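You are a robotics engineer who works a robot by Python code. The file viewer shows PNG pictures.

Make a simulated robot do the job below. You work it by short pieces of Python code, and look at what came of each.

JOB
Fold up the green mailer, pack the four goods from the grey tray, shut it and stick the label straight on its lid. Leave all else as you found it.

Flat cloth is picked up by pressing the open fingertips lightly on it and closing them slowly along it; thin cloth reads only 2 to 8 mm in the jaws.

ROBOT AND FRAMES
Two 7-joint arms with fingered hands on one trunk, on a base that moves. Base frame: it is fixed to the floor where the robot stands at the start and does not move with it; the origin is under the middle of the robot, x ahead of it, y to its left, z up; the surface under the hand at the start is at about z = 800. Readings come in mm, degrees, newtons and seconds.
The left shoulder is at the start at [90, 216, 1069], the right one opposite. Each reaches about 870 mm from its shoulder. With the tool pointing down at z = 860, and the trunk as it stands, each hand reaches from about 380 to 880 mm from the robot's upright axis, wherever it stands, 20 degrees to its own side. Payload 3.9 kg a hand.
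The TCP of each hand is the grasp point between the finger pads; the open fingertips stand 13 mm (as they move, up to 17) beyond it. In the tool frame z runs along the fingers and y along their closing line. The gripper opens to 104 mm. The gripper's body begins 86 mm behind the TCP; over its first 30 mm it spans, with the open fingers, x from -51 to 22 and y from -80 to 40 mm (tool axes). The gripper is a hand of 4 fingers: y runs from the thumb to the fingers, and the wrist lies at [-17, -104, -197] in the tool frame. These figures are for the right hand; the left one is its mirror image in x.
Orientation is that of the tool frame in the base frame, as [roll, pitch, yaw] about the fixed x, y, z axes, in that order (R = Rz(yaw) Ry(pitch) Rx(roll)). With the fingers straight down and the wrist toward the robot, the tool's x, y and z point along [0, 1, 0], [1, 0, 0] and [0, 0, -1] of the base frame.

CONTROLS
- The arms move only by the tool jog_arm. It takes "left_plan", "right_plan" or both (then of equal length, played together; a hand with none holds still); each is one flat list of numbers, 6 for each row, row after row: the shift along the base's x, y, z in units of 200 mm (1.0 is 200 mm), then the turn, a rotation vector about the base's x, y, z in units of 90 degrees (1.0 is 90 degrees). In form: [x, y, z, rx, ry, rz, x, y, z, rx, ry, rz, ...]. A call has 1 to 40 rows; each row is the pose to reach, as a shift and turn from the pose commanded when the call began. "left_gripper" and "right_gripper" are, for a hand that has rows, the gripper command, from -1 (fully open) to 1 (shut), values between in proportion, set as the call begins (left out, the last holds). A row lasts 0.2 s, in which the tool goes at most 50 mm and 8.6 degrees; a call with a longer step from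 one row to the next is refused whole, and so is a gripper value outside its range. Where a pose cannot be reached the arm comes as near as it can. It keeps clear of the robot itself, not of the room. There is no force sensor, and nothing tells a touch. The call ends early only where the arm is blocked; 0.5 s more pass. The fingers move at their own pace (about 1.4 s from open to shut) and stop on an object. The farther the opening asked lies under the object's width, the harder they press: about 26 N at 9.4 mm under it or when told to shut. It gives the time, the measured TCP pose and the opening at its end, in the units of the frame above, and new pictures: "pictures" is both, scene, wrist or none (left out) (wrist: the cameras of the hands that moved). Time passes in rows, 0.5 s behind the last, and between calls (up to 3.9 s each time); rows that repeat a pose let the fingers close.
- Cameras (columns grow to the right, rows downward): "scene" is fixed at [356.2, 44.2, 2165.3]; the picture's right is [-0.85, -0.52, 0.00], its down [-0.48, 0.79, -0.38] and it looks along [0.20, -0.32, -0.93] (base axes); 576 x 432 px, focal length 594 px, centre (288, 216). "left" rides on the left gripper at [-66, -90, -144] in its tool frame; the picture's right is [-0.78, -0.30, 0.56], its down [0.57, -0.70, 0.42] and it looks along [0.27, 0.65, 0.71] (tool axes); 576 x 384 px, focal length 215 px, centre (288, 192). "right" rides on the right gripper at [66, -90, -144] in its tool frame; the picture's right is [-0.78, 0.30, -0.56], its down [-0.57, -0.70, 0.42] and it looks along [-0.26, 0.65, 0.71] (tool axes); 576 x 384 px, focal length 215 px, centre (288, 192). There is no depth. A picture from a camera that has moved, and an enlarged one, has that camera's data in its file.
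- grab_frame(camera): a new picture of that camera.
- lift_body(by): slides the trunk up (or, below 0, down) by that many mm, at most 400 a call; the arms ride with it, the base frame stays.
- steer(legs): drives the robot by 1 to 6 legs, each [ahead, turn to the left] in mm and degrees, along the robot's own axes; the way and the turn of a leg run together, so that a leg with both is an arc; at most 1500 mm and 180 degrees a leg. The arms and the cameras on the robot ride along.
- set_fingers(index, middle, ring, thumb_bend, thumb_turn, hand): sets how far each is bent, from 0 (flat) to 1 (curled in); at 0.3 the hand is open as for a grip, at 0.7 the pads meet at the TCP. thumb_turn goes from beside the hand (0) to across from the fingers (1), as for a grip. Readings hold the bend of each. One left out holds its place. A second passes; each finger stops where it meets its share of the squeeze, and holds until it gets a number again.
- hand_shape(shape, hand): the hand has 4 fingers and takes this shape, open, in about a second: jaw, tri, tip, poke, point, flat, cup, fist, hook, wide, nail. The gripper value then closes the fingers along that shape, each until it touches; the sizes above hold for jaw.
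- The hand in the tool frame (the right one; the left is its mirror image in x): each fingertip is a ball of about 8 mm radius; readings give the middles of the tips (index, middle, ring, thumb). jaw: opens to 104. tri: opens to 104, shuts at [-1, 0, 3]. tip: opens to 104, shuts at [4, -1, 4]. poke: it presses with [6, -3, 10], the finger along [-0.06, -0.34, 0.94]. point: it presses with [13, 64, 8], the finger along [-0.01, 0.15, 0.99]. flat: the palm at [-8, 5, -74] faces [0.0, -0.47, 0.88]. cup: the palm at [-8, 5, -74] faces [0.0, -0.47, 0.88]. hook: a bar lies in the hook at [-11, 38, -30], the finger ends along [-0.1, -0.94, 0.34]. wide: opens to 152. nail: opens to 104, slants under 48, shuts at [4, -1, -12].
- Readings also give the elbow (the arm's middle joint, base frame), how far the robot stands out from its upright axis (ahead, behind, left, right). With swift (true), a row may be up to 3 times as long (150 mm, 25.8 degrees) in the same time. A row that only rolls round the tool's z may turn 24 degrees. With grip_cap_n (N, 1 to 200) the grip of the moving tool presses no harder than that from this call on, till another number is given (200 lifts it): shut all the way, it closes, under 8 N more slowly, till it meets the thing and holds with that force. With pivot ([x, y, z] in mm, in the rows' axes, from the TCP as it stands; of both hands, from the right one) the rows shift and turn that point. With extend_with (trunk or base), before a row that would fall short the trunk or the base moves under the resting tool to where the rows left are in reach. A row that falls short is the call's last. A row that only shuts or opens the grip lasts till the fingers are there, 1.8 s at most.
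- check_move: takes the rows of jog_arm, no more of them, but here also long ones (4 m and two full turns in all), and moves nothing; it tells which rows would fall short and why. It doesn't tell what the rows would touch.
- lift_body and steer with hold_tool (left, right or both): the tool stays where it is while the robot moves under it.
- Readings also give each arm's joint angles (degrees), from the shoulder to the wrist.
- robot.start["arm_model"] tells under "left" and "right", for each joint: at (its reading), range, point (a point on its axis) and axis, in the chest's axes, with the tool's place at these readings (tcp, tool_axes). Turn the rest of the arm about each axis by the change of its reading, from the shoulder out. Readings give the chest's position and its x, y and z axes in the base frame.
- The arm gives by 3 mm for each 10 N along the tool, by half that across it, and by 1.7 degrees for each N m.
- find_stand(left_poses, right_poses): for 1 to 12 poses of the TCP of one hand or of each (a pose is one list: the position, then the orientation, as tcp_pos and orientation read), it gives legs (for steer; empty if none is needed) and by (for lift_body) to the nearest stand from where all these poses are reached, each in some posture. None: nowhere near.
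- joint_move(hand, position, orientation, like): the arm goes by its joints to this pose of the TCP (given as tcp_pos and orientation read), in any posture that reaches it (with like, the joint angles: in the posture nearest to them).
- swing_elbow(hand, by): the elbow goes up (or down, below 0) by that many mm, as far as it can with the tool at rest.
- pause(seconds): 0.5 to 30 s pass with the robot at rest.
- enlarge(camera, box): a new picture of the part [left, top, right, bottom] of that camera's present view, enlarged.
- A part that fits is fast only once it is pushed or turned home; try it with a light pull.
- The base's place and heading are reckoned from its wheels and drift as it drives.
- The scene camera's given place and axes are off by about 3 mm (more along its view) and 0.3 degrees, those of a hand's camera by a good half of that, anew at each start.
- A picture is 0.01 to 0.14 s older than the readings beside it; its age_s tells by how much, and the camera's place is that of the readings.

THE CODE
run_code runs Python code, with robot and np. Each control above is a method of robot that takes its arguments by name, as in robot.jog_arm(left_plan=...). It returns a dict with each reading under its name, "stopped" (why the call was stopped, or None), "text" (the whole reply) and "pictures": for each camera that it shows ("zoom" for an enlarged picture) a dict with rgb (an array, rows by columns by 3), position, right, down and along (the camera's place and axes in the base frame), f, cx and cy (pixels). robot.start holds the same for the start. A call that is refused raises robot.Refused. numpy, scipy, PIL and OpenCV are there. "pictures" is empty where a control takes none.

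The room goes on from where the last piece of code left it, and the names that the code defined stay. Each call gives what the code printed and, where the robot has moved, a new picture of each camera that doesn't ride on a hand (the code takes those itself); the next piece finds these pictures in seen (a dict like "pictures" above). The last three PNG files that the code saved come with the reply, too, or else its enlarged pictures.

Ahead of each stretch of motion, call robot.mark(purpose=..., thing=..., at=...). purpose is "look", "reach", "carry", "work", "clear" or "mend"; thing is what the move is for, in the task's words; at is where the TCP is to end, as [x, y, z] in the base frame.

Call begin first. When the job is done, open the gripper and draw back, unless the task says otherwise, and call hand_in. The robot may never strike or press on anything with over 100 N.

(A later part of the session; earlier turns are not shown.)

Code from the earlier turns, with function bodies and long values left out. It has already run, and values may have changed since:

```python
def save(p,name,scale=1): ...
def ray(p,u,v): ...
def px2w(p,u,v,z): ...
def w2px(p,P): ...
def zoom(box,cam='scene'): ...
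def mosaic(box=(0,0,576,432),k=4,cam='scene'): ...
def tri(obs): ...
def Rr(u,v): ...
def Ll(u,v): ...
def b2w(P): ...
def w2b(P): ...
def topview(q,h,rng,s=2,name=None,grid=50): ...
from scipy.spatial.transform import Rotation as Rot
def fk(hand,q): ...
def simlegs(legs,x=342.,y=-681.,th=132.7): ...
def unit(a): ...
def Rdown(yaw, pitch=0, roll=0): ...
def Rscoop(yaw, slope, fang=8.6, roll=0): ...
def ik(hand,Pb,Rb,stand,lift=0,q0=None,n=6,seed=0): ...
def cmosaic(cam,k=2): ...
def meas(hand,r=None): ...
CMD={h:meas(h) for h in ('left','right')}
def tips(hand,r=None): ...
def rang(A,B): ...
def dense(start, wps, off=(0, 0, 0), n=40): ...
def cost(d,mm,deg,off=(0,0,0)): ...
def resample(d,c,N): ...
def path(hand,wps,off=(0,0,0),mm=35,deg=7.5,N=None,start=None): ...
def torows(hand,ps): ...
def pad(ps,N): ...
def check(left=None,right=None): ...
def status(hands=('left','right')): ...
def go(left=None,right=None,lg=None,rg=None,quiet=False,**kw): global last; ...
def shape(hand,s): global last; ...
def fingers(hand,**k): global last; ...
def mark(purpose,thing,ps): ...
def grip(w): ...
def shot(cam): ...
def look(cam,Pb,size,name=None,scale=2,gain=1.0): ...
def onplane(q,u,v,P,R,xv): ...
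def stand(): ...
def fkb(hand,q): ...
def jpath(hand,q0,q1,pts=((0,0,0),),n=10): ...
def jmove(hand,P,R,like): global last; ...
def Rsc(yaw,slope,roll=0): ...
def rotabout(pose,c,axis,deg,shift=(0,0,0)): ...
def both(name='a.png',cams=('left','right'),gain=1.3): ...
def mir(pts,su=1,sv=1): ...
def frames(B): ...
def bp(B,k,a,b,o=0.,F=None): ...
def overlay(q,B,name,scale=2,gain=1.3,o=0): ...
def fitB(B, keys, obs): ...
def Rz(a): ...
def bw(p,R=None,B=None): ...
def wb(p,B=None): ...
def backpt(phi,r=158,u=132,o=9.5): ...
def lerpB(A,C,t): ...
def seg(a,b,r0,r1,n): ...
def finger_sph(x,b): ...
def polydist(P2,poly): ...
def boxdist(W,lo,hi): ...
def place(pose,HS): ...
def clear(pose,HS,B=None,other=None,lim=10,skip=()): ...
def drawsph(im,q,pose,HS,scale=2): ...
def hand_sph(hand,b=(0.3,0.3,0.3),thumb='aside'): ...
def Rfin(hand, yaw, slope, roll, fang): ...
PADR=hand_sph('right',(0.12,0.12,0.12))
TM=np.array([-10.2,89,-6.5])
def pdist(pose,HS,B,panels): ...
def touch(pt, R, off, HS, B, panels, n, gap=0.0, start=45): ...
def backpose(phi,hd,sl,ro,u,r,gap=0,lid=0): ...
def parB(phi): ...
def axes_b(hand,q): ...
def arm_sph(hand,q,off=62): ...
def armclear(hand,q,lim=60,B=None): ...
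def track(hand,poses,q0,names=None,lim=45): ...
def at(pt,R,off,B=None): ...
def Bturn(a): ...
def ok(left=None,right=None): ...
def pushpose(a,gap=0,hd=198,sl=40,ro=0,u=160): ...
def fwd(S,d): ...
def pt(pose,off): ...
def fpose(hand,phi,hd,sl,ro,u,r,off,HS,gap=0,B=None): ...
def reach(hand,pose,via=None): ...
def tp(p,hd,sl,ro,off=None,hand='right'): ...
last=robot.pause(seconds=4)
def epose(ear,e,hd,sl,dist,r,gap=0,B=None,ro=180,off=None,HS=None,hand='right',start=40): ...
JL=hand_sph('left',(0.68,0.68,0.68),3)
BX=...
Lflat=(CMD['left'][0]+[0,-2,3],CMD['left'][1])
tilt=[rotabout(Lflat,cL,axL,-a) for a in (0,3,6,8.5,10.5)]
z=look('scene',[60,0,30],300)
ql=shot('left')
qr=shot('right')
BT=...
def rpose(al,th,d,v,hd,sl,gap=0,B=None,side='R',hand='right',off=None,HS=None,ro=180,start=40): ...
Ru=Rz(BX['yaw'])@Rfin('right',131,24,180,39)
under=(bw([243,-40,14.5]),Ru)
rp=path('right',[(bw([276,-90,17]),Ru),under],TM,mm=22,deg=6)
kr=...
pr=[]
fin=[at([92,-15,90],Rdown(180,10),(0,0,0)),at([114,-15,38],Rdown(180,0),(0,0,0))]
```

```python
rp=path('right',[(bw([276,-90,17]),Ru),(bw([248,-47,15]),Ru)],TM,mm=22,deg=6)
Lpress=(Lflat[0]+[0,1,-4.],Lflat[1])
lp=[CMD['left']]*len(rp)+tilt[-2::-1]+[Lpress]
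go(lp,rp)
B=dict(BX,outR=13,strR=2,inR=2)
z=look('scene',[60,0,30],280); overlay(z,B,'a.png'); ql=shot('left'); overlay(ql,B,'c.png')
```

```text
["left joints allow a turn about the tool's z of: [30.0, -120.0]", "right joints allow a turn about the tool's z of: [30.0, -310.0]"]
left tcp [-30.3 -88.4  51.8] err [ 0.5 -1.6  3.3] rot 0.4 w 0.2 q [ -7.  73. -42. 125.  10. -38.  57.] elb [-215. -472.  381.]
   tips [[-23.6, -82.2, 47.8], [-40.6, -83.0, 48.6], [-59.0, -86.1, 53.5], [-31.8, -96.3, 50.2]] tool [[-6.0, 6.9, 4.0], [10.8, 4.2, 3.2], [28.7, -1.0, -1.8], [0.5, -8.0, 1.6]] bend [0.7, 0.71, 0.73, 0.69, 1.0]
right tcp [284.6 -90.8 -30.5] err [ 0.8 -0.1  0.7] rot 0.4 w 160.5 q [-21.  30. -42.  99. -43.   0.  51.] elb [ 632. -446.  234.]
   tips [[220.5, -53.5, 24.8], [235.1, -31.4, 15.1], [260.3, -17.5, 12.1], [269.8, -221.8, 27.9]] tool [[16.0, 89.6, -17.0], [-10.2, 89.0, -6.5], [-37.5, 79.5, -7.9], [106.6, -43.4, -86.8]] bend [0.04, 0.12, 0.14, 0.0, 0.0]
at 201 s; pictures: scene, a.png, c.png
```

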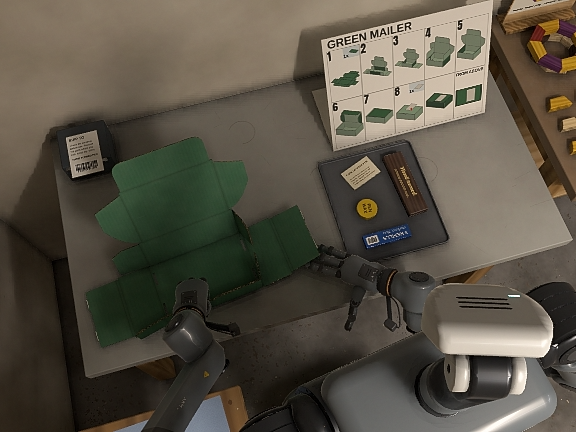

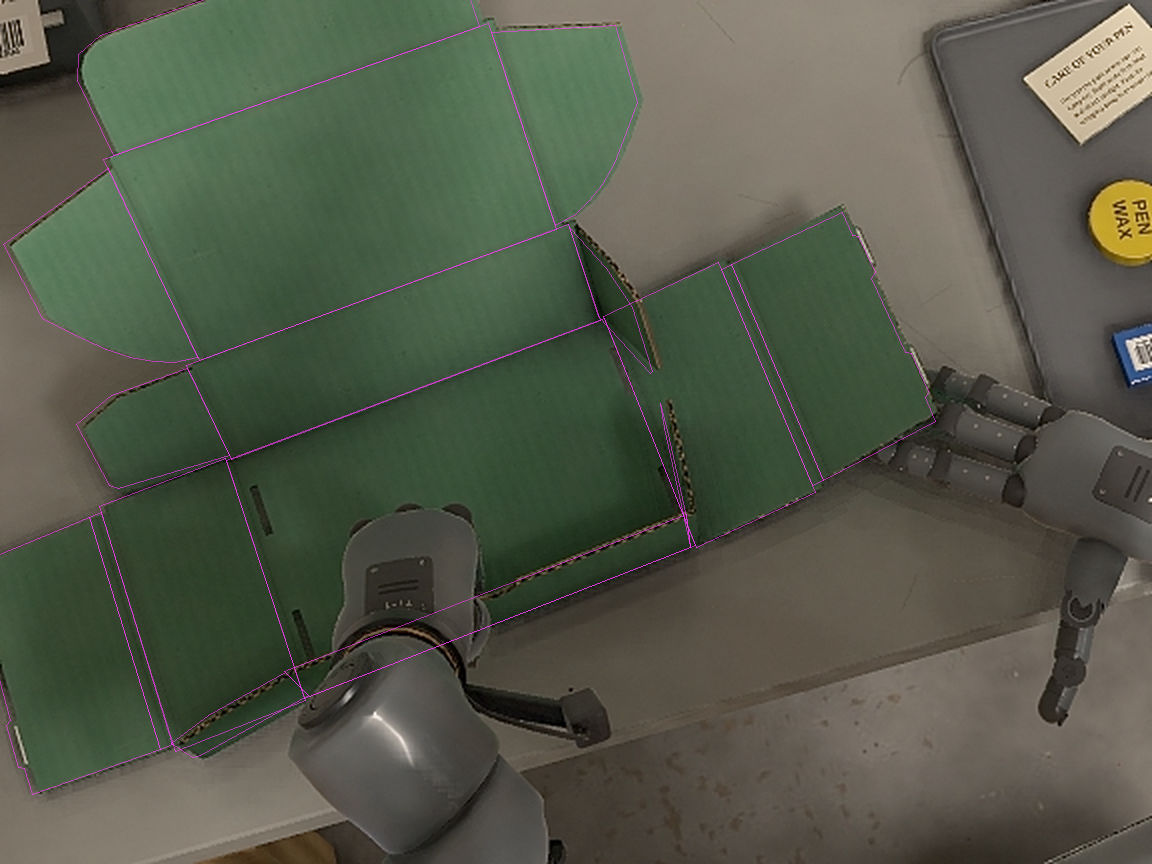

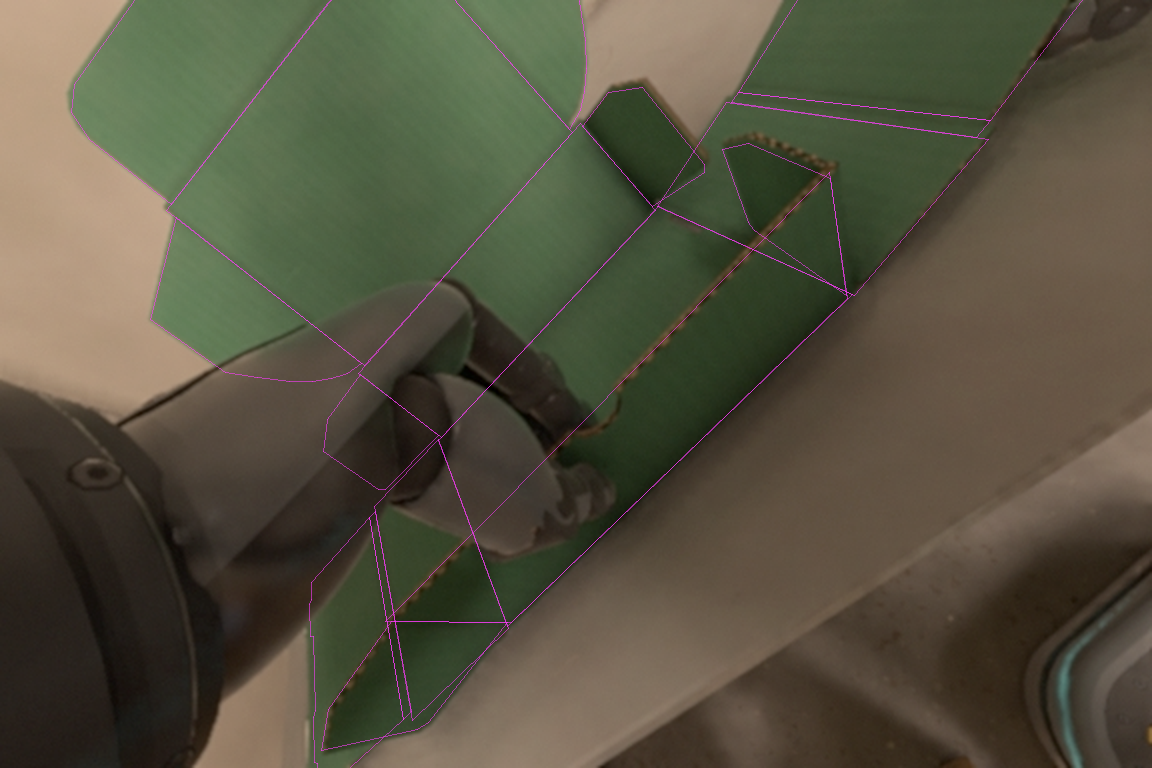

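```python
vb=Rz(BX['yaw'])@np.array([0,1.,0])
Llean=(Lpress[0]-8*vb+[0,0,-0.8],Lpress[1])
sw=path('right',[pt(p,TM) for p in pr[:4]],TM,mm=14,deg=5); print(len(sw))
lp=path('left',[Llean],N=2)
mark('work','right side wall of the green mailer',sw)
go(lp,sw)
B=dict(BX,outR=75,strR=10,inR=10,front=80)
z=look('scene',[60,0,50],260); overlay(z,B,'a.png'); ql=shot('left'); overlay(ql,B,'c.png')
```

```text
12
["left joints allow a turn about the tool's z of: [30.0, -120.0]", "right joints allow a turn about the tool's z of: [160.0, -290.0]"]
left tcp [-30.1 -94.1  51.4] err [-0.1  0.6  3.7] rot 0.2 w 0.2 q [ -9.  74. -41. 126.   9. -38.  57.] elb [-211. -476.  382.]
   tips [[-21.9, -89.1, 47.4], [-40.3, -88.6, 48.2], [-60.1, -93.3, 53.8], [-30.8, -102.8, 49.5]] tool [[-7.5, 6.0, 4.0], [10.8, 4.2, 3.2], [29.9, -2.8, -2.4], [-0.3, -8.7, 1.9]] bend [0.7, 0.71, 0.73, 0.69, 1.0]
right tcp [210.3 -44.   93.3] err [0.8 1.2 0.4] rot 0.1 w 160.7 q [ 55.  58. -98. 108. -18.   1.  75.] elb [ 666. -138.  408.]
   tips [[128.1, -48.9, 138.6], [129.8, -22.3, 125.1], [142.7, 2.9, 125.3], [263.5, -158.8, 162.4]] tool [[15.7, 90.9, -18.3], [-10.8, 88.4, -4.8], [-37.5, 79.5, -7.9], [106.6, -43.4, -86.8]] bend [0.03, 0.12, 0.14, 0.0, 0.0]
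at 204 s; pictures: scene, a.png, c.png
```

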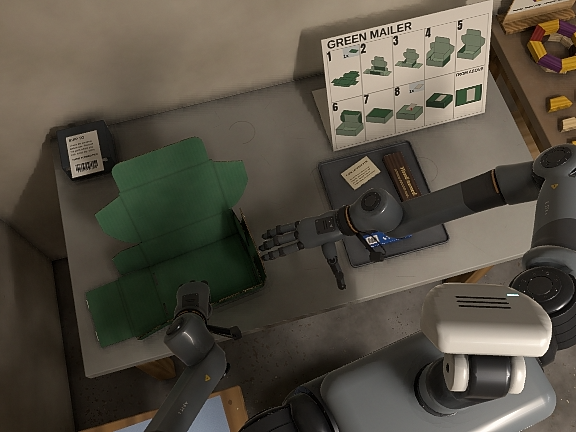

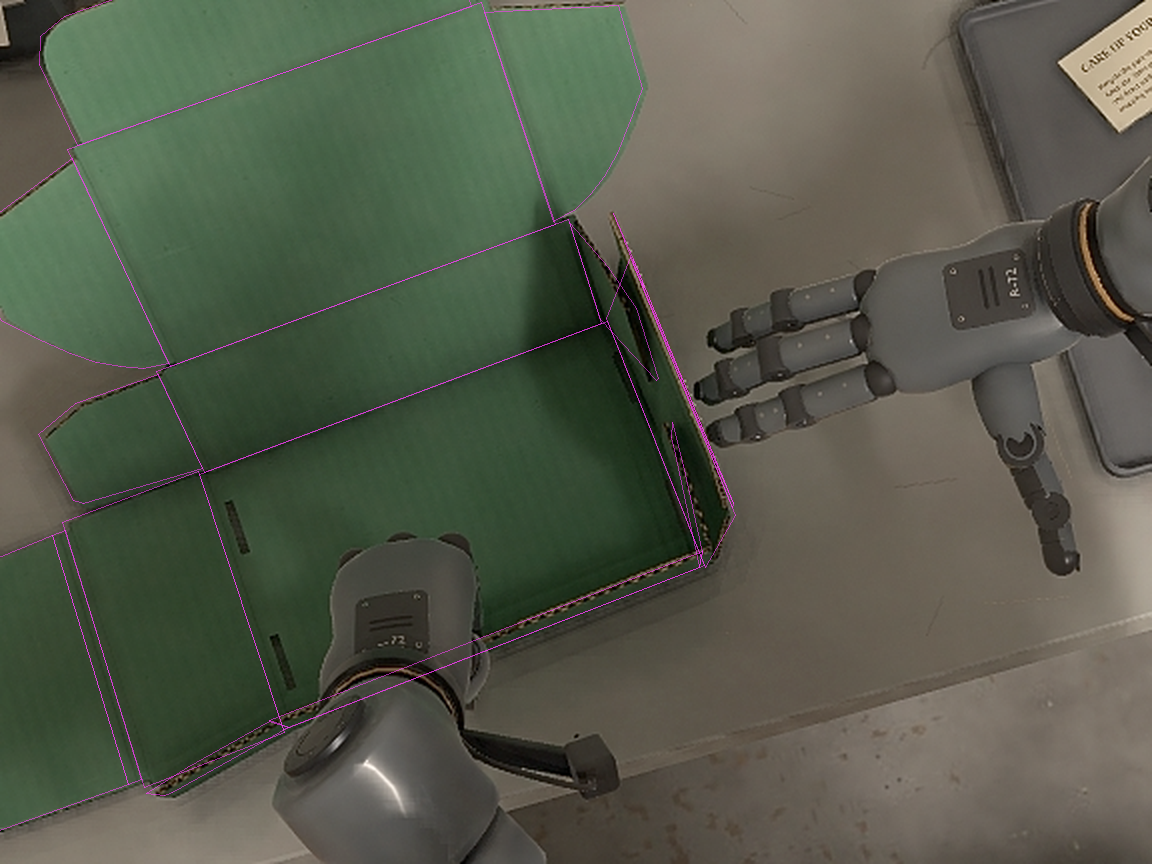

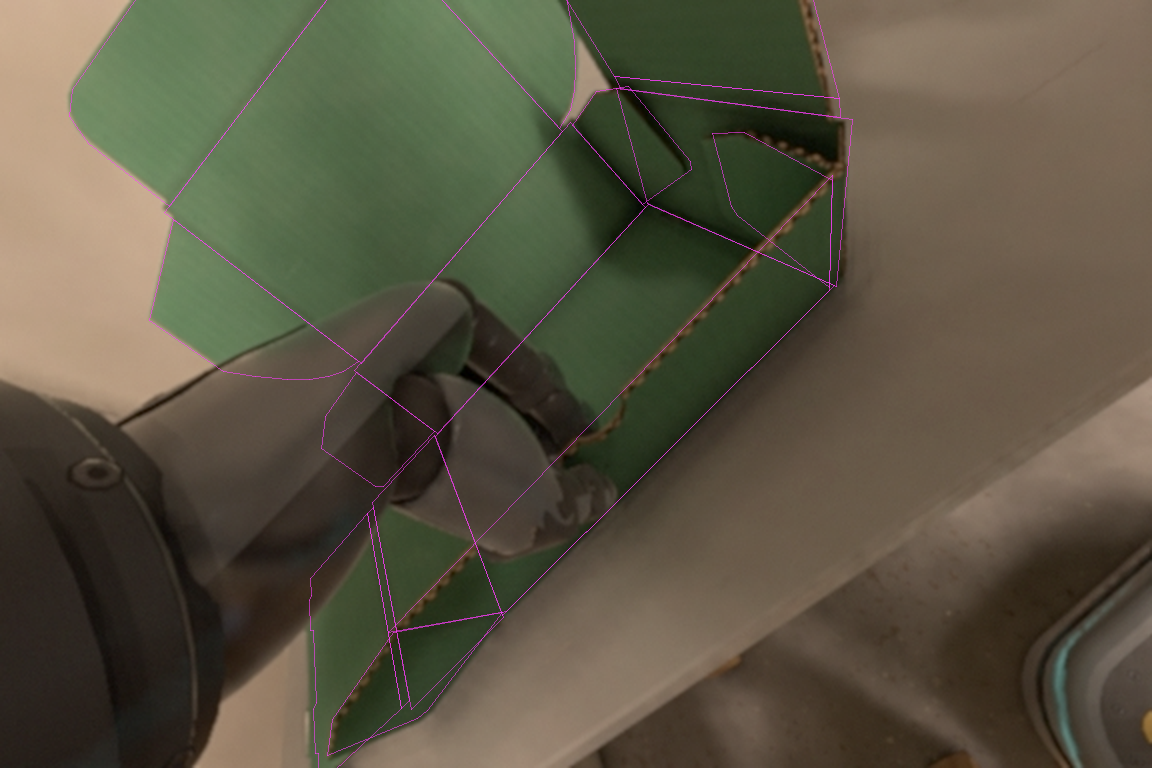

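```python
def jaw(hand,w):
    b=0.7-0.4*w/104; return hand_sph(hand,(b,b,b),w),np.array([-11 if hand=='right' else 11,w/2+8,4.])
def jpose(al,th,d,v,pitch,w,gap=0,B=None,side='R',hand='right',hd=None,roll=0,start=40):
    HS,off=jaw(hand,w); Bk=dict(B or BX); Bk['out'+side]=al; Bk['str'+side]=th/2; Bk['in'+side]=th/2; F=frames(Bk); su=1 if side=='R' else -1
    p=bp(Bk,'in'+side,su*(200.5+d),v); n=-F['in'+side][0][:,2]
    S=HS[0]; m=np.array([not nm.startswith('thumb') for nm in HS[1]]); HF=(S[m],[nm for nm in HS[1] if not nm.startswith('thumb')])
    pose,dd=touch(p,Rz(Bk['yaw'])@Rdown(hd if hd is not None else (180 if side=='R' else 0),pitch,roll),off,HF,Bk,('in'+side,),n,gap,start)
    return pose,dd,Bk
def inbox(P,B=None):
    B=B or BX; return Rz(-B['yaw'])@(np.asarray(P)-[B['x'],B['y'],0])
BX.update(front=89,earFR=89,earBR=90)
for k in [(76,18,44,-22,52,60),(89,24,44,-20,54,60),(90,38,44,-18,54,60),(90,52,44,-16,52,60),(90,70,44,-15,42,60),(90,90,44,-15,30,52),(90,110,44,-15,18,48),(90,130,46,-15,6,44),(90,150,48,-15,0,28),(90,165,48,-15,0,18),(90,180,48,-15,0,9)]:
    pose,d,Bk=jpose(*k); HS,off=jaw('right',k[5]); th=pose[0]+pose[1]@[0,-k[5]/2-8,2]
    print(k[:2],'tcp',inbox(pose[0]).round(),'tip',inbox(pt(pose,off)[0]).round(),'thumb',inbox(th).round(),d[1:],clear(pose,HS,Bk,(Lpress,JL),lim=8,skip=('inR',)))
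print(inbox(CMD['right'][0]), Rot.from_matrix(CMD['right'][1].T@jpose(76,18,44,-22,52,60)[0][1]).as_rotvec(degrees=True))
```

```text
(76, 18) tcp [169. -33.  99.] tip [143. -22. 127.] thumb [191. -33.  68.] ('middletip/inR', array([245., -22.])) {}
(89, 24) tcp [134. -31. 100.] tip [109. -20. 128.] thumb [155. -31.  68.] ('middletip/inR', array([245., -20.])) {}
(90, 38) tcp [121. -29.  96.] tip [ 95. -18. 124.] thumb [142. -29.  64.] ('indextip/inR', array([244., -41.])) {}
(90, 52) tcp [112. -27.  91.] tip [ 85. -16. 118.] thumb [134. -27.  60.] ('indextip/inR', array([244., -39.])) {'thumbtip/outR': 6}
(90, 70) tcp [106. -26.  85.] tip [ 75. -15. 107.] thumb [133. -26.  58.] ('indextip/inR', array([244., -38.])) {'thumbtip/earFR': 8, 'thumbtip/outR': 6}
(90, 90) tcp [100. -26.  78.] tip [ 69. -15.  92.] thumb [128. -26.  60.] ('indextip/inR', array([244., -38.])) {'thumbtip/earFR': 3, 'thumbtip/outR': 1}
(90, 110) tcp [ 99. -26.  69.] tip [ 67. -15.  75.] thumb [129. -26.  58.] ('indextip/inR', array([244., -38.])) {'thumbtip/earFR': 3, 'thumb/outR': 7, 'thumbtip/outR': 1}
(90, 130) tcp [100. -26.  59.] tip [ 70. -15.  58.] thumb [130. -26.  54.] ('indextip/inR', array([246., -38.])) {'thumbtip/earFR': 4, 'thumb/outR': 6, 'thumbtip/outR': 2}
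(90, 150) tcp [100. -26.  47.] tip [ 78. -15.  43.] thumb [122. -26.  45.] ('indextip/inR', array([248., -38.])) {'thumb/earFR': 1, 'thumbtip/earFR': -3, 'thumb/outR': -1, 'thumbtip/outR': -5, 'thumb/strR': 4}
(90, 165) tcp [106. -26.  39.] tip [ 89. -15.  35.] thumb [123. -26.  37.] ('indextip/inR', array([248., -38.])) {'thumb/earFR': 2, 'thumbtip/earFR': -3, 'thumb/outR': 0, 'thumbtip/outR': -5}
(90, 180) tcp [113. -26.  34.] tip [101. -15.  30.] thumb [126. -26.  32.] ('indextip/inR', array([248., -38.])) {'index/earFR': 7, 'indextip/earFR': 5, 'middletip/earFR': 5, 'thumb/earFR': 6, 'thumbtip/earFR': 0, 'ringtip/earBR': 8, 'indextip/outR': 7, 'middletip/outR': 7, 'ringtip/outR': 7, 'thumb/outR': 4, 'thumbtip/outR': -2}
[221.46752341 -57.88833373  92.8900755 ] [-33.82866219   8.14862902 -11.63744829]
at 204 s; pictures: none, as the robot has not moved
```

```python
def gv(w): return float(1-2*w/104)
j0=jpose(78,20,44,-22,50,60)[0]
rp=path('right',[j0],mm=12,deg=5.5); print(len(rp),ok(None,rp))
go(None,rp,rg=gv(60)); print(last['right_shape'])
B=dict(BX,outR=78,strR=10,inR=10,front=80,earFR=85,earBR=80)
z=look('scene',[80,0,70],240); overlay(z,B,'a.png'); qr=shot('right'); overlay(qr,B,'b.png')
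```

```text
7 every row is in reach
["right joints allow a turn about the tool's z of: [160.0, -250.0]"]
right tcp [151.2 -26.1 101.1] err [ 1.3  0.7 -0.1] rot 0.4 w 96.1 q [ 32.  38. -72.  79.  -9.  43.  48.] elb [ 609. -185.  286.]
   tips [[112.1, -44.3, 148.9], [197.9, -10.2, 131.7], [201.4, 9.9, 133.1], [154.3, -44.7, 140.8]] tool [[13.6, 62.9, 0.8], [-10.8, -7.3, -56.6], [-30.4, -9.9, -61.8], [18.7, 29.9, -26.2]] bend [0.3, 1.0, 1.0, 0.99, 0.87]
point
at 206 s; pictures: scene, a.png, b.png
```

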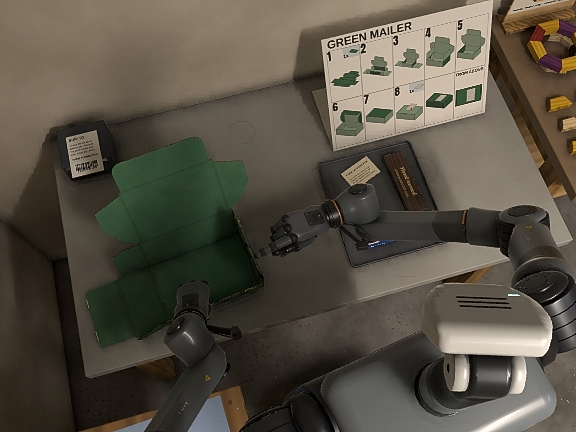

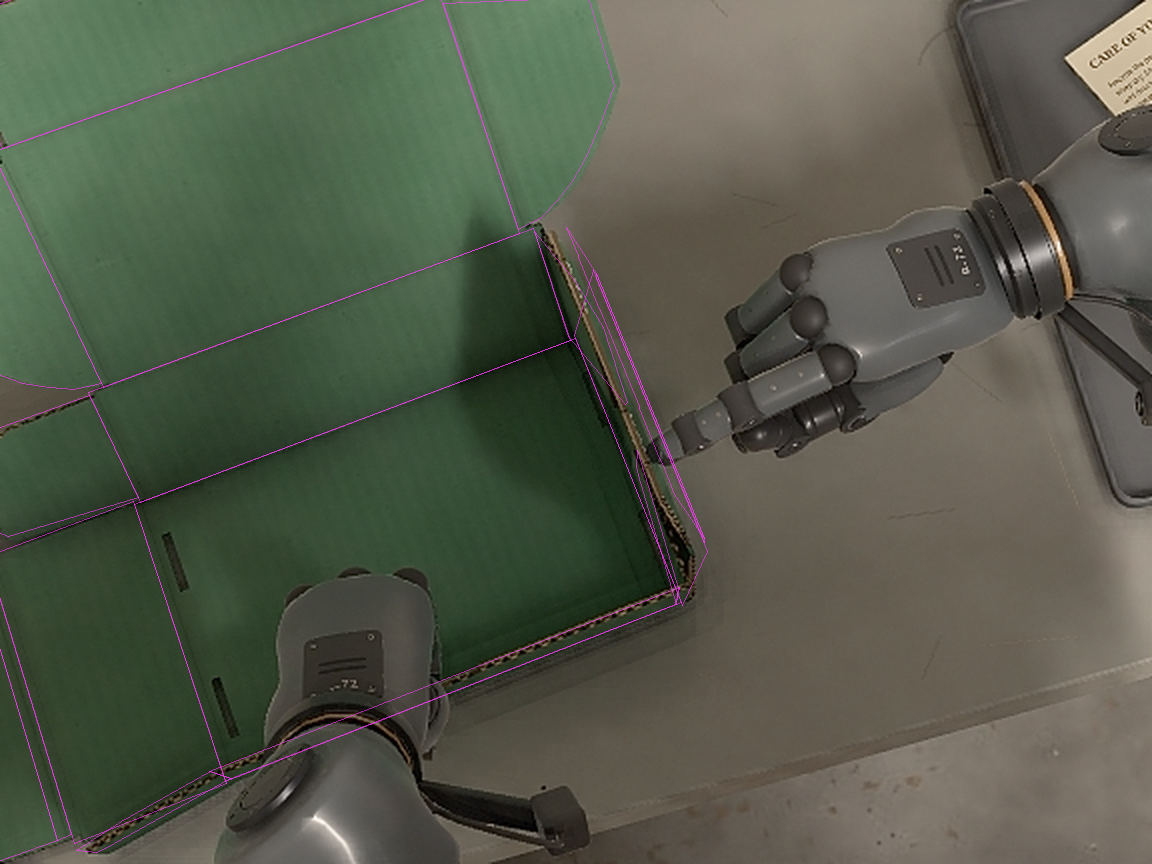

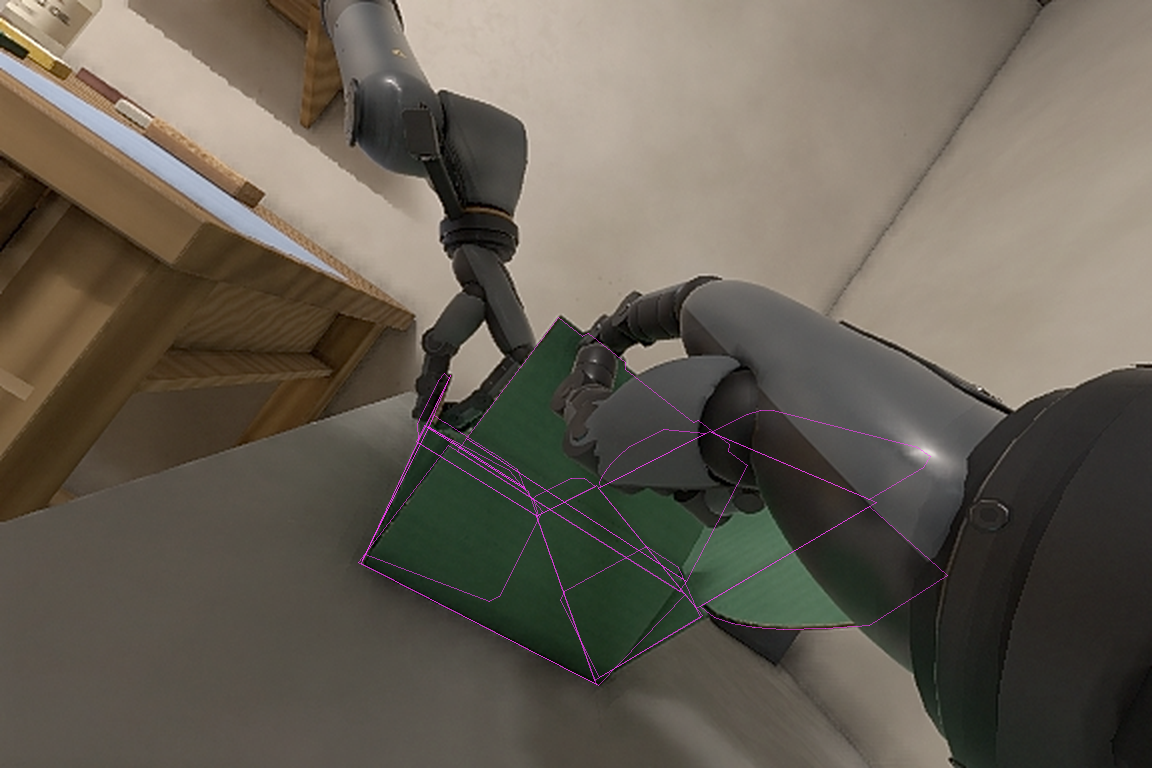

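```python
shape('right','jaw'); status(('right',))
z=look('scene',[80,0,70],240); overlay(z,B,'a.png'); qr=shot('right'); overlay(qr,B,'b.png'); ql=shot('left'); overlay(ql,B,'c.png')
```

```text
right tcp [150.6 -26.2 101.1] err [ 0.7  0.6 -0.1] rot 0.4 w 91.3 q [ 32.  38. -72.  79.  -9.  43.  48.] elb [ 609. -185.  286.]
   tips [[112.8, -42.5, 143.2], [113.8, -19.7, 137.7], [112.4, 3.5, 140.5], [183.7, -23.4, 56.3]] tool [[11.9, 57.6, 3.4], [-10.7, 51.0, 4.2], [-33.9, 52.4, 1.6], [1.0, -55.7, 3.1]] bend [0.31, 0.37, 0.35, 0.35, 0.97]
at 209 s; pictures: scene, a.png, b.png, c.png
```

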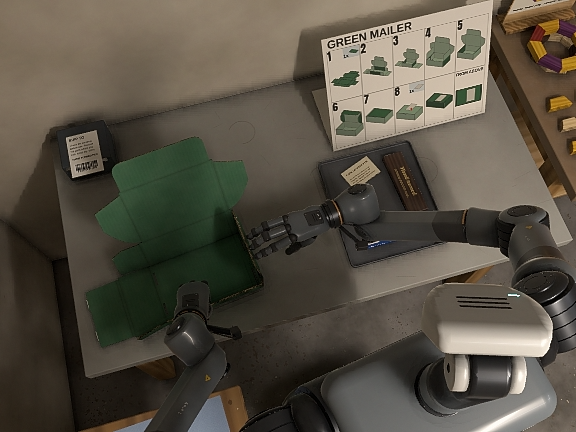

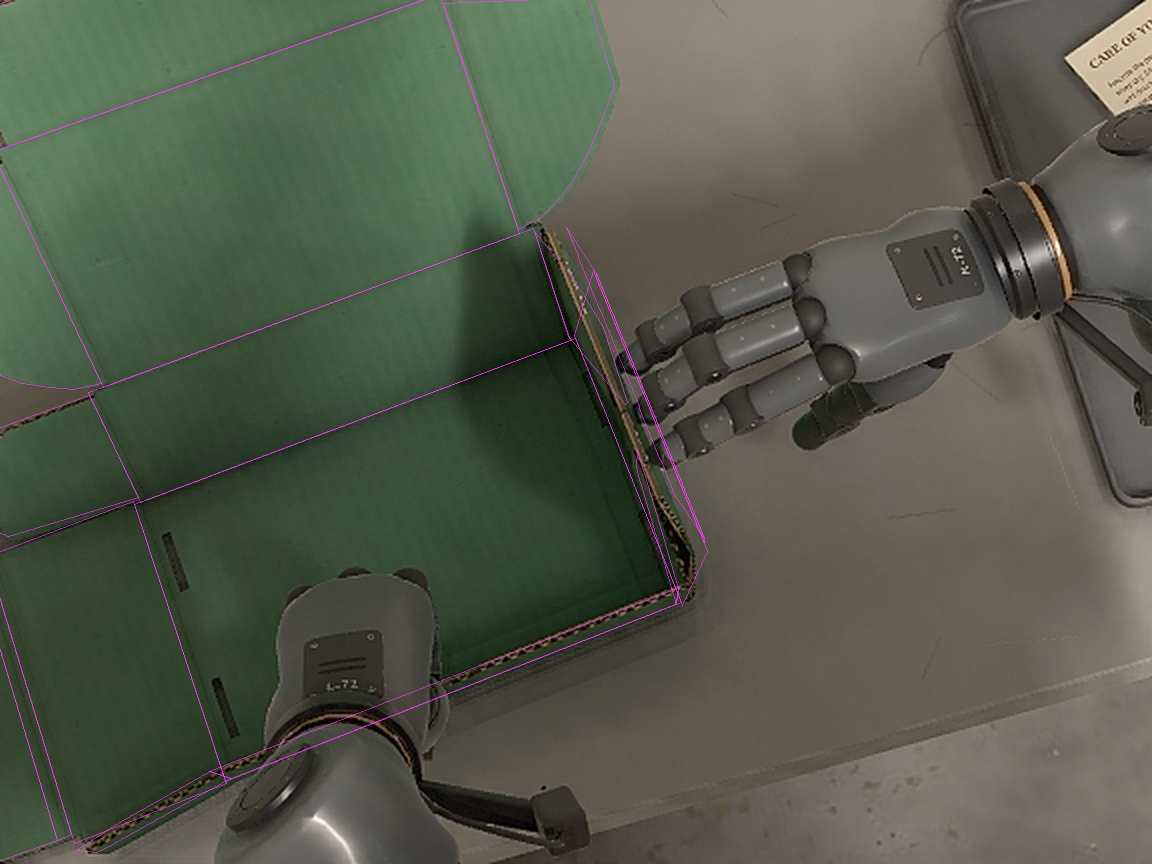

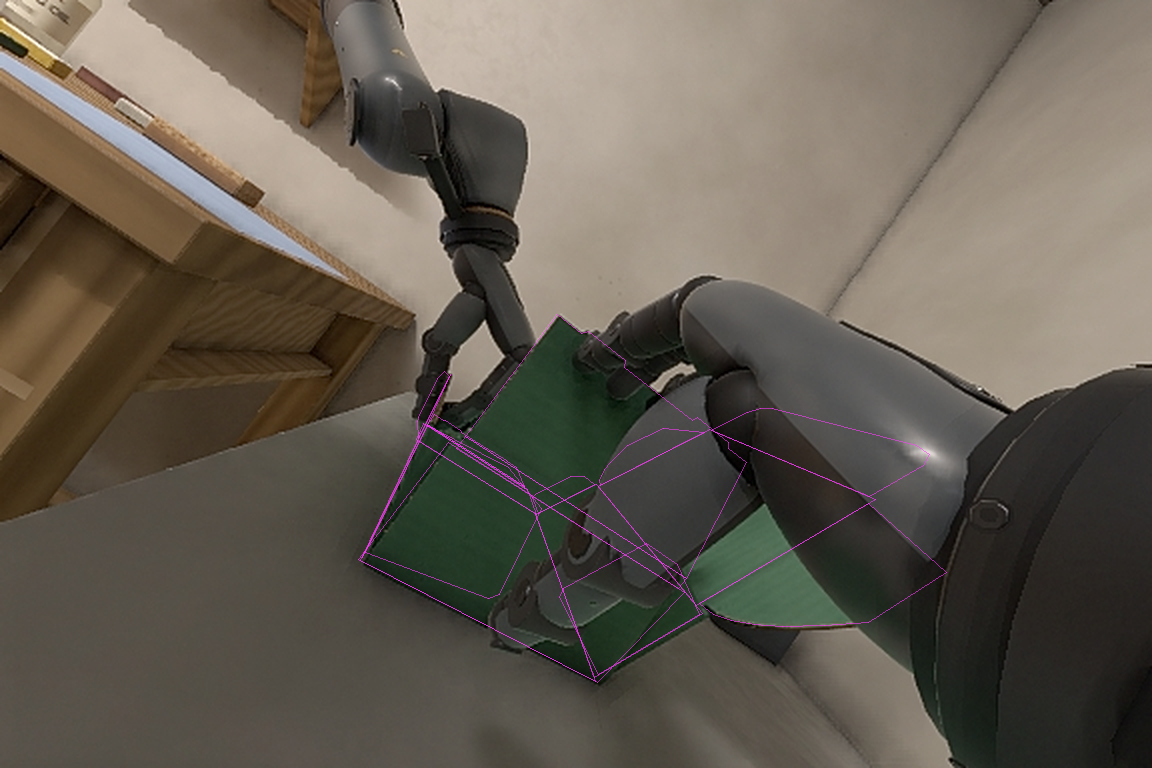

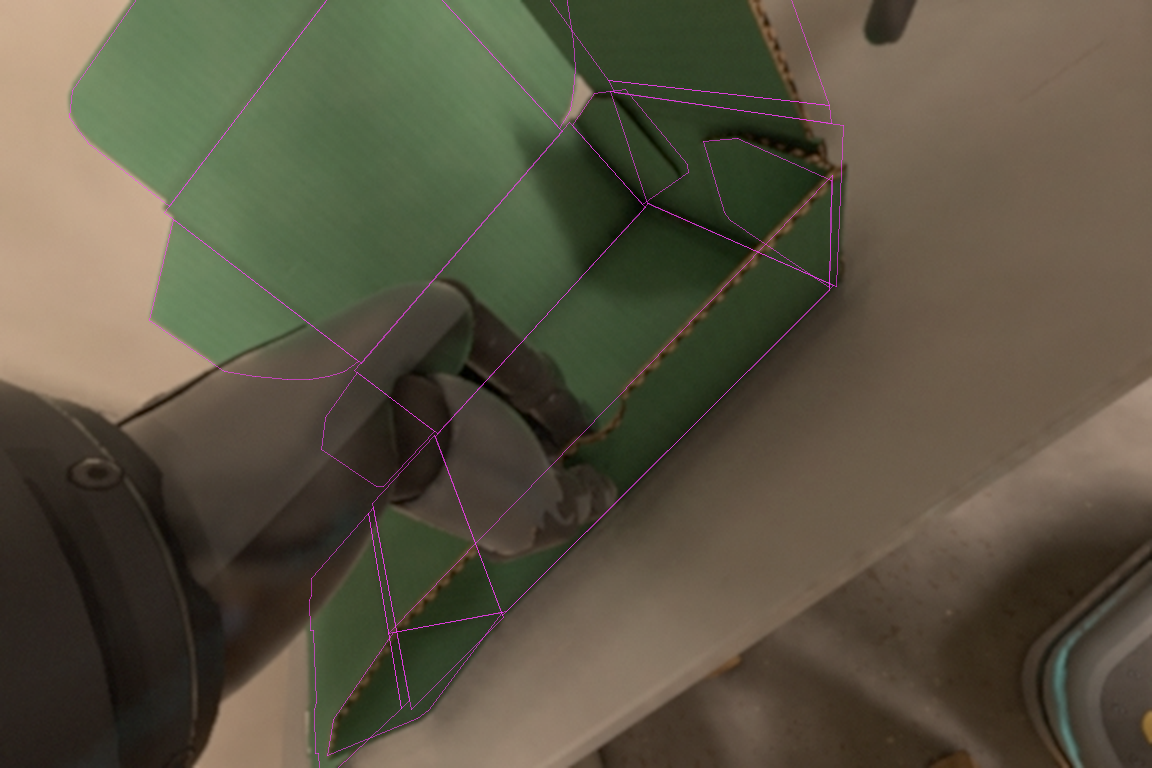

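```python
ks=[(88,24,46,-20,54,60),(90,38,45,-18,56,60),(90,50,45,-16,57,60)]
pj=[jpose(*k)[0] for k in ks]
HS,off=jaw('right',60); print(inbox(pj[-1][0]+pj[-1][1]@[0,-38,2]).round(1),clear(pj[-1],HS,jpose(*ks[-1])[2],lim=20))
rp=path('right',pj,mm=8,deg=4); print(len(rp),ok(None,rp))
Lup=(Lpress[0]+1.5*vb,Lpress[1])
lp=[CMD['left']]*2+path('left',[Lup],N=3)
mark('work','right inner wall of the green mailer',rp)
go(lp,rp,rg=gv(60))
B=jpose(*ks[-1])[2]
z=look('scene',[80,0,70],200); overlay(z,B,'a.png'); qr=shot('right'); overlay(qr,B,'b.png'); ql=look('left',bw([100,-10,70]),300,gain=1.3); overlay(ql,B,'c.png')
```

```text
[129.1 -27.   57.3] {'thumb/earFR': 15, 'thumbtip/earFR': 4, 'thumb/outR': 13, 'thumbtip/outR': 2, 'thumb/strR': 17, 'thumbtip/strR': 13, 'index/inR': 7, 'indextip/inR': 0, 'middle/inR': 7, 'middletip/inR': 0, 'ring/inR': 9, 'ringtip/inR': 3}
8 every row is in reach
["left joints allow a turn about the tool's z of: [30.0, -120.0]", "right joints allow a turn about the tool's z of: [120.0, -240.0]"]
left tcp [-28.3 -87.5  51.2] err [ 2.7 -2.2  2.7] rot 0.4 w 0.2 q [ -7.  73. -42. 125.  10. -38.  57.] elb [-215. -472.  377.]
   tips [[-20.4, -82.5, 47.5], [-38.6, -82.0, 48.1], [-56.9, -85.3, 54.1], [-29.1, -96.2, 49.3]] tool [[-7.3, 5.9, 3.7], [10.8, 4.2, 3.2], [28.6, -1.2, -2.8], [-0.3, -8.7, 1.9]] bend [0.71, 0.71, 0.73, 0.69, 1.0]
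right tcp [ 96.2 -27.2  90.6] err [ 0.8 -0.4  0.4] rot 0.2 w 59.5 q [ 33.  25. -72.  66.  -6.  49.  42.] elb [ 550. -188.  263.]
   tips [[73.7, -40.1, 120.2], [72.2, -19.1, 119.7], [72.7, 3.7, 122.1], [115.3, -25.3, 56.5]] tool [[10.3, 37.8, 3.8], [-10.8, 36.9, 3.4], [-33.4, 37.2, -0.4], [0.3, -39.0, 2.5]] bend [0.47, 0.47, 0.47, 0.47, 1.0]
at 213 s; pictures: scene, a.png, b.png, c.png
```

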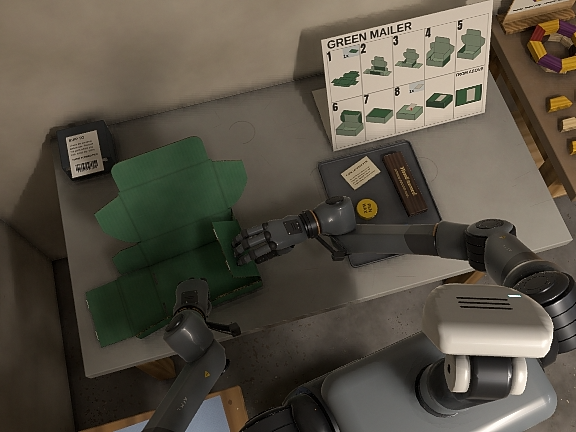

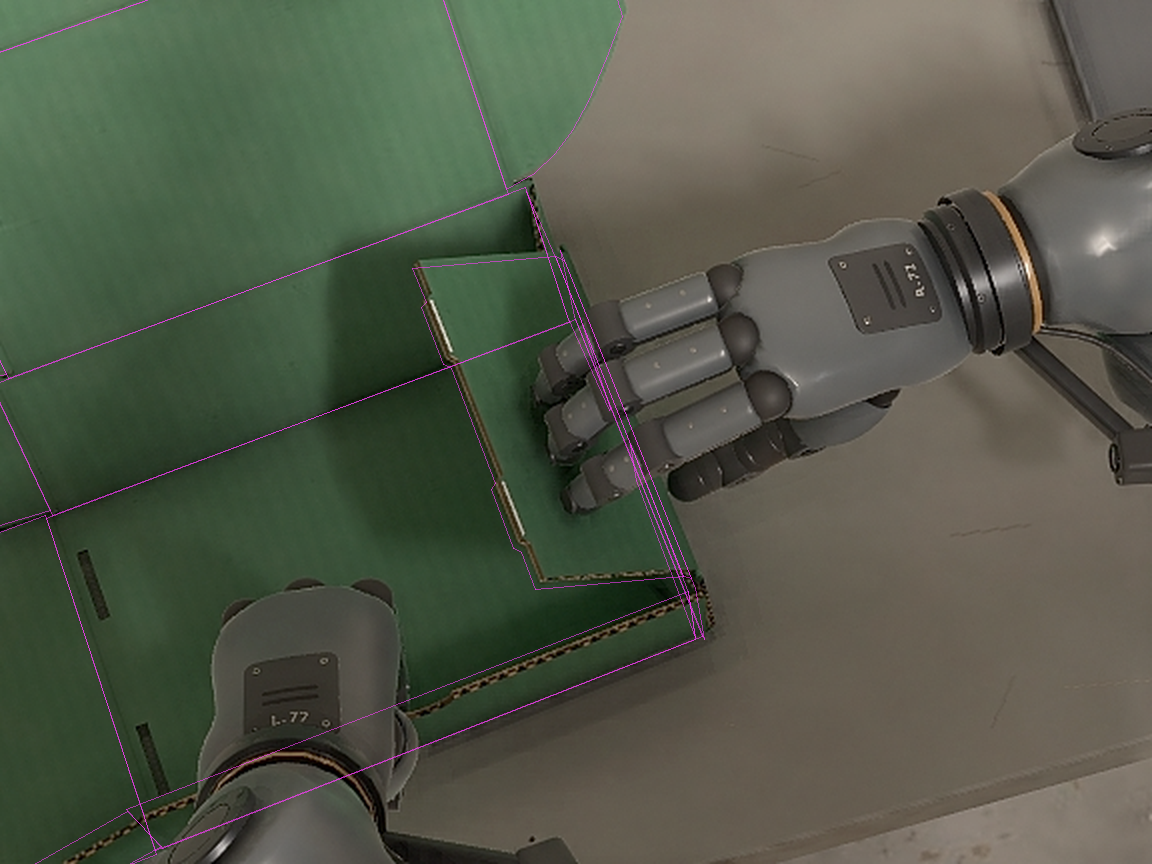

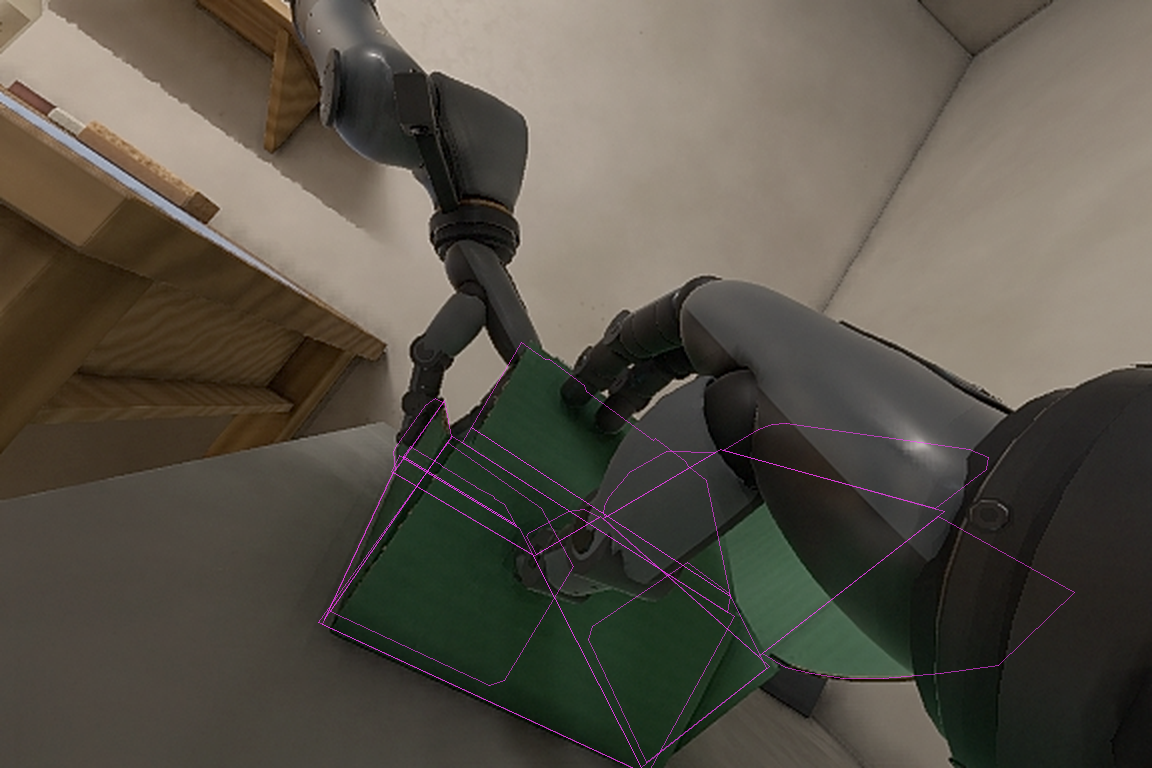

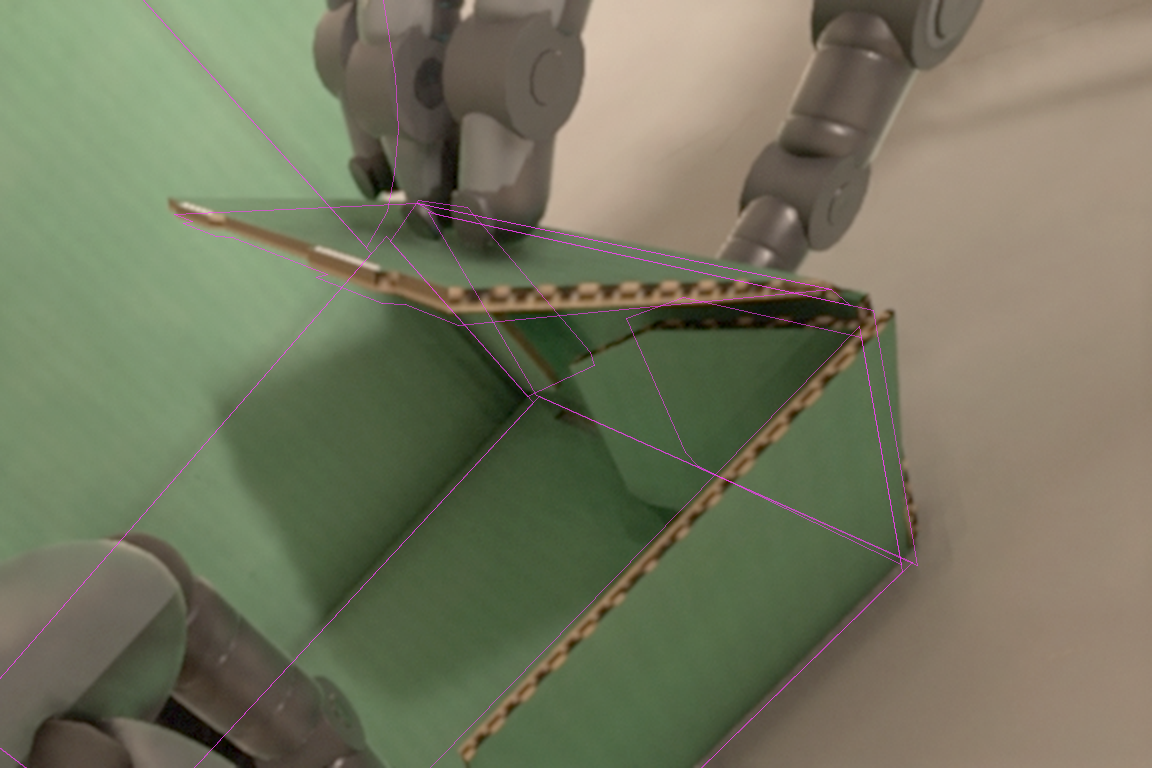

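```python
B2=fitB(dict(B),['x','y','yaw','roll','front','back','earFR','earBR','outR','strR','inR'],[(ql,'earFR',160,-145,658,322),(ql,'earFR',185,-132,570,365),(ql,'earFR',185,-82,628,492),(ql,'earBR',185,82,556,392),(ql,'inR',273.5,-69.5,452,297),(ql,'inR',273.5,69.5,170,203),(ql,'outR',193.5,-76.5,891,312),(ql,'outR',117.5,-76.5,912,550),(ql,'front',114.5,-150.5,868,325),(z,'inR',273.5,69.5,417,263),(z,'inR',273.5,-69.5,541,580),(z,'base',-111.5,40,94,584),(z,'base',-111.5,-40,154,760),(z,'back',114.5,150,530,180),(z,'outR',193.5,-76.5,703,577),(z,'outR',117.5,-76.5,712,630),(z,'outR',193.5,76.5,563,247)])
overlay(ql,B2,'a.png')
z3=look('left',bw([112,-40,60]),150,'b.png',gain=1.6)
```

```text
{'x': -14.6, 'y': -9.8, 'yaw': 6.6, 'roll': -0.2, 'front': 85.9, 'back': 61.6, 'earFR': 106.2, 'earBR': 102.6, 'outR': 90.1, 'strR': 46.9, 'inR': 0.1} res mm [2.5 1.9 3.  0.7 1.2 1.1 5.8 1.7 3.3 1.2 0.3 1.8 1.9 1.5 1.7 1.5 1.5]
at 213 s; pictures: a.png, b.png
```

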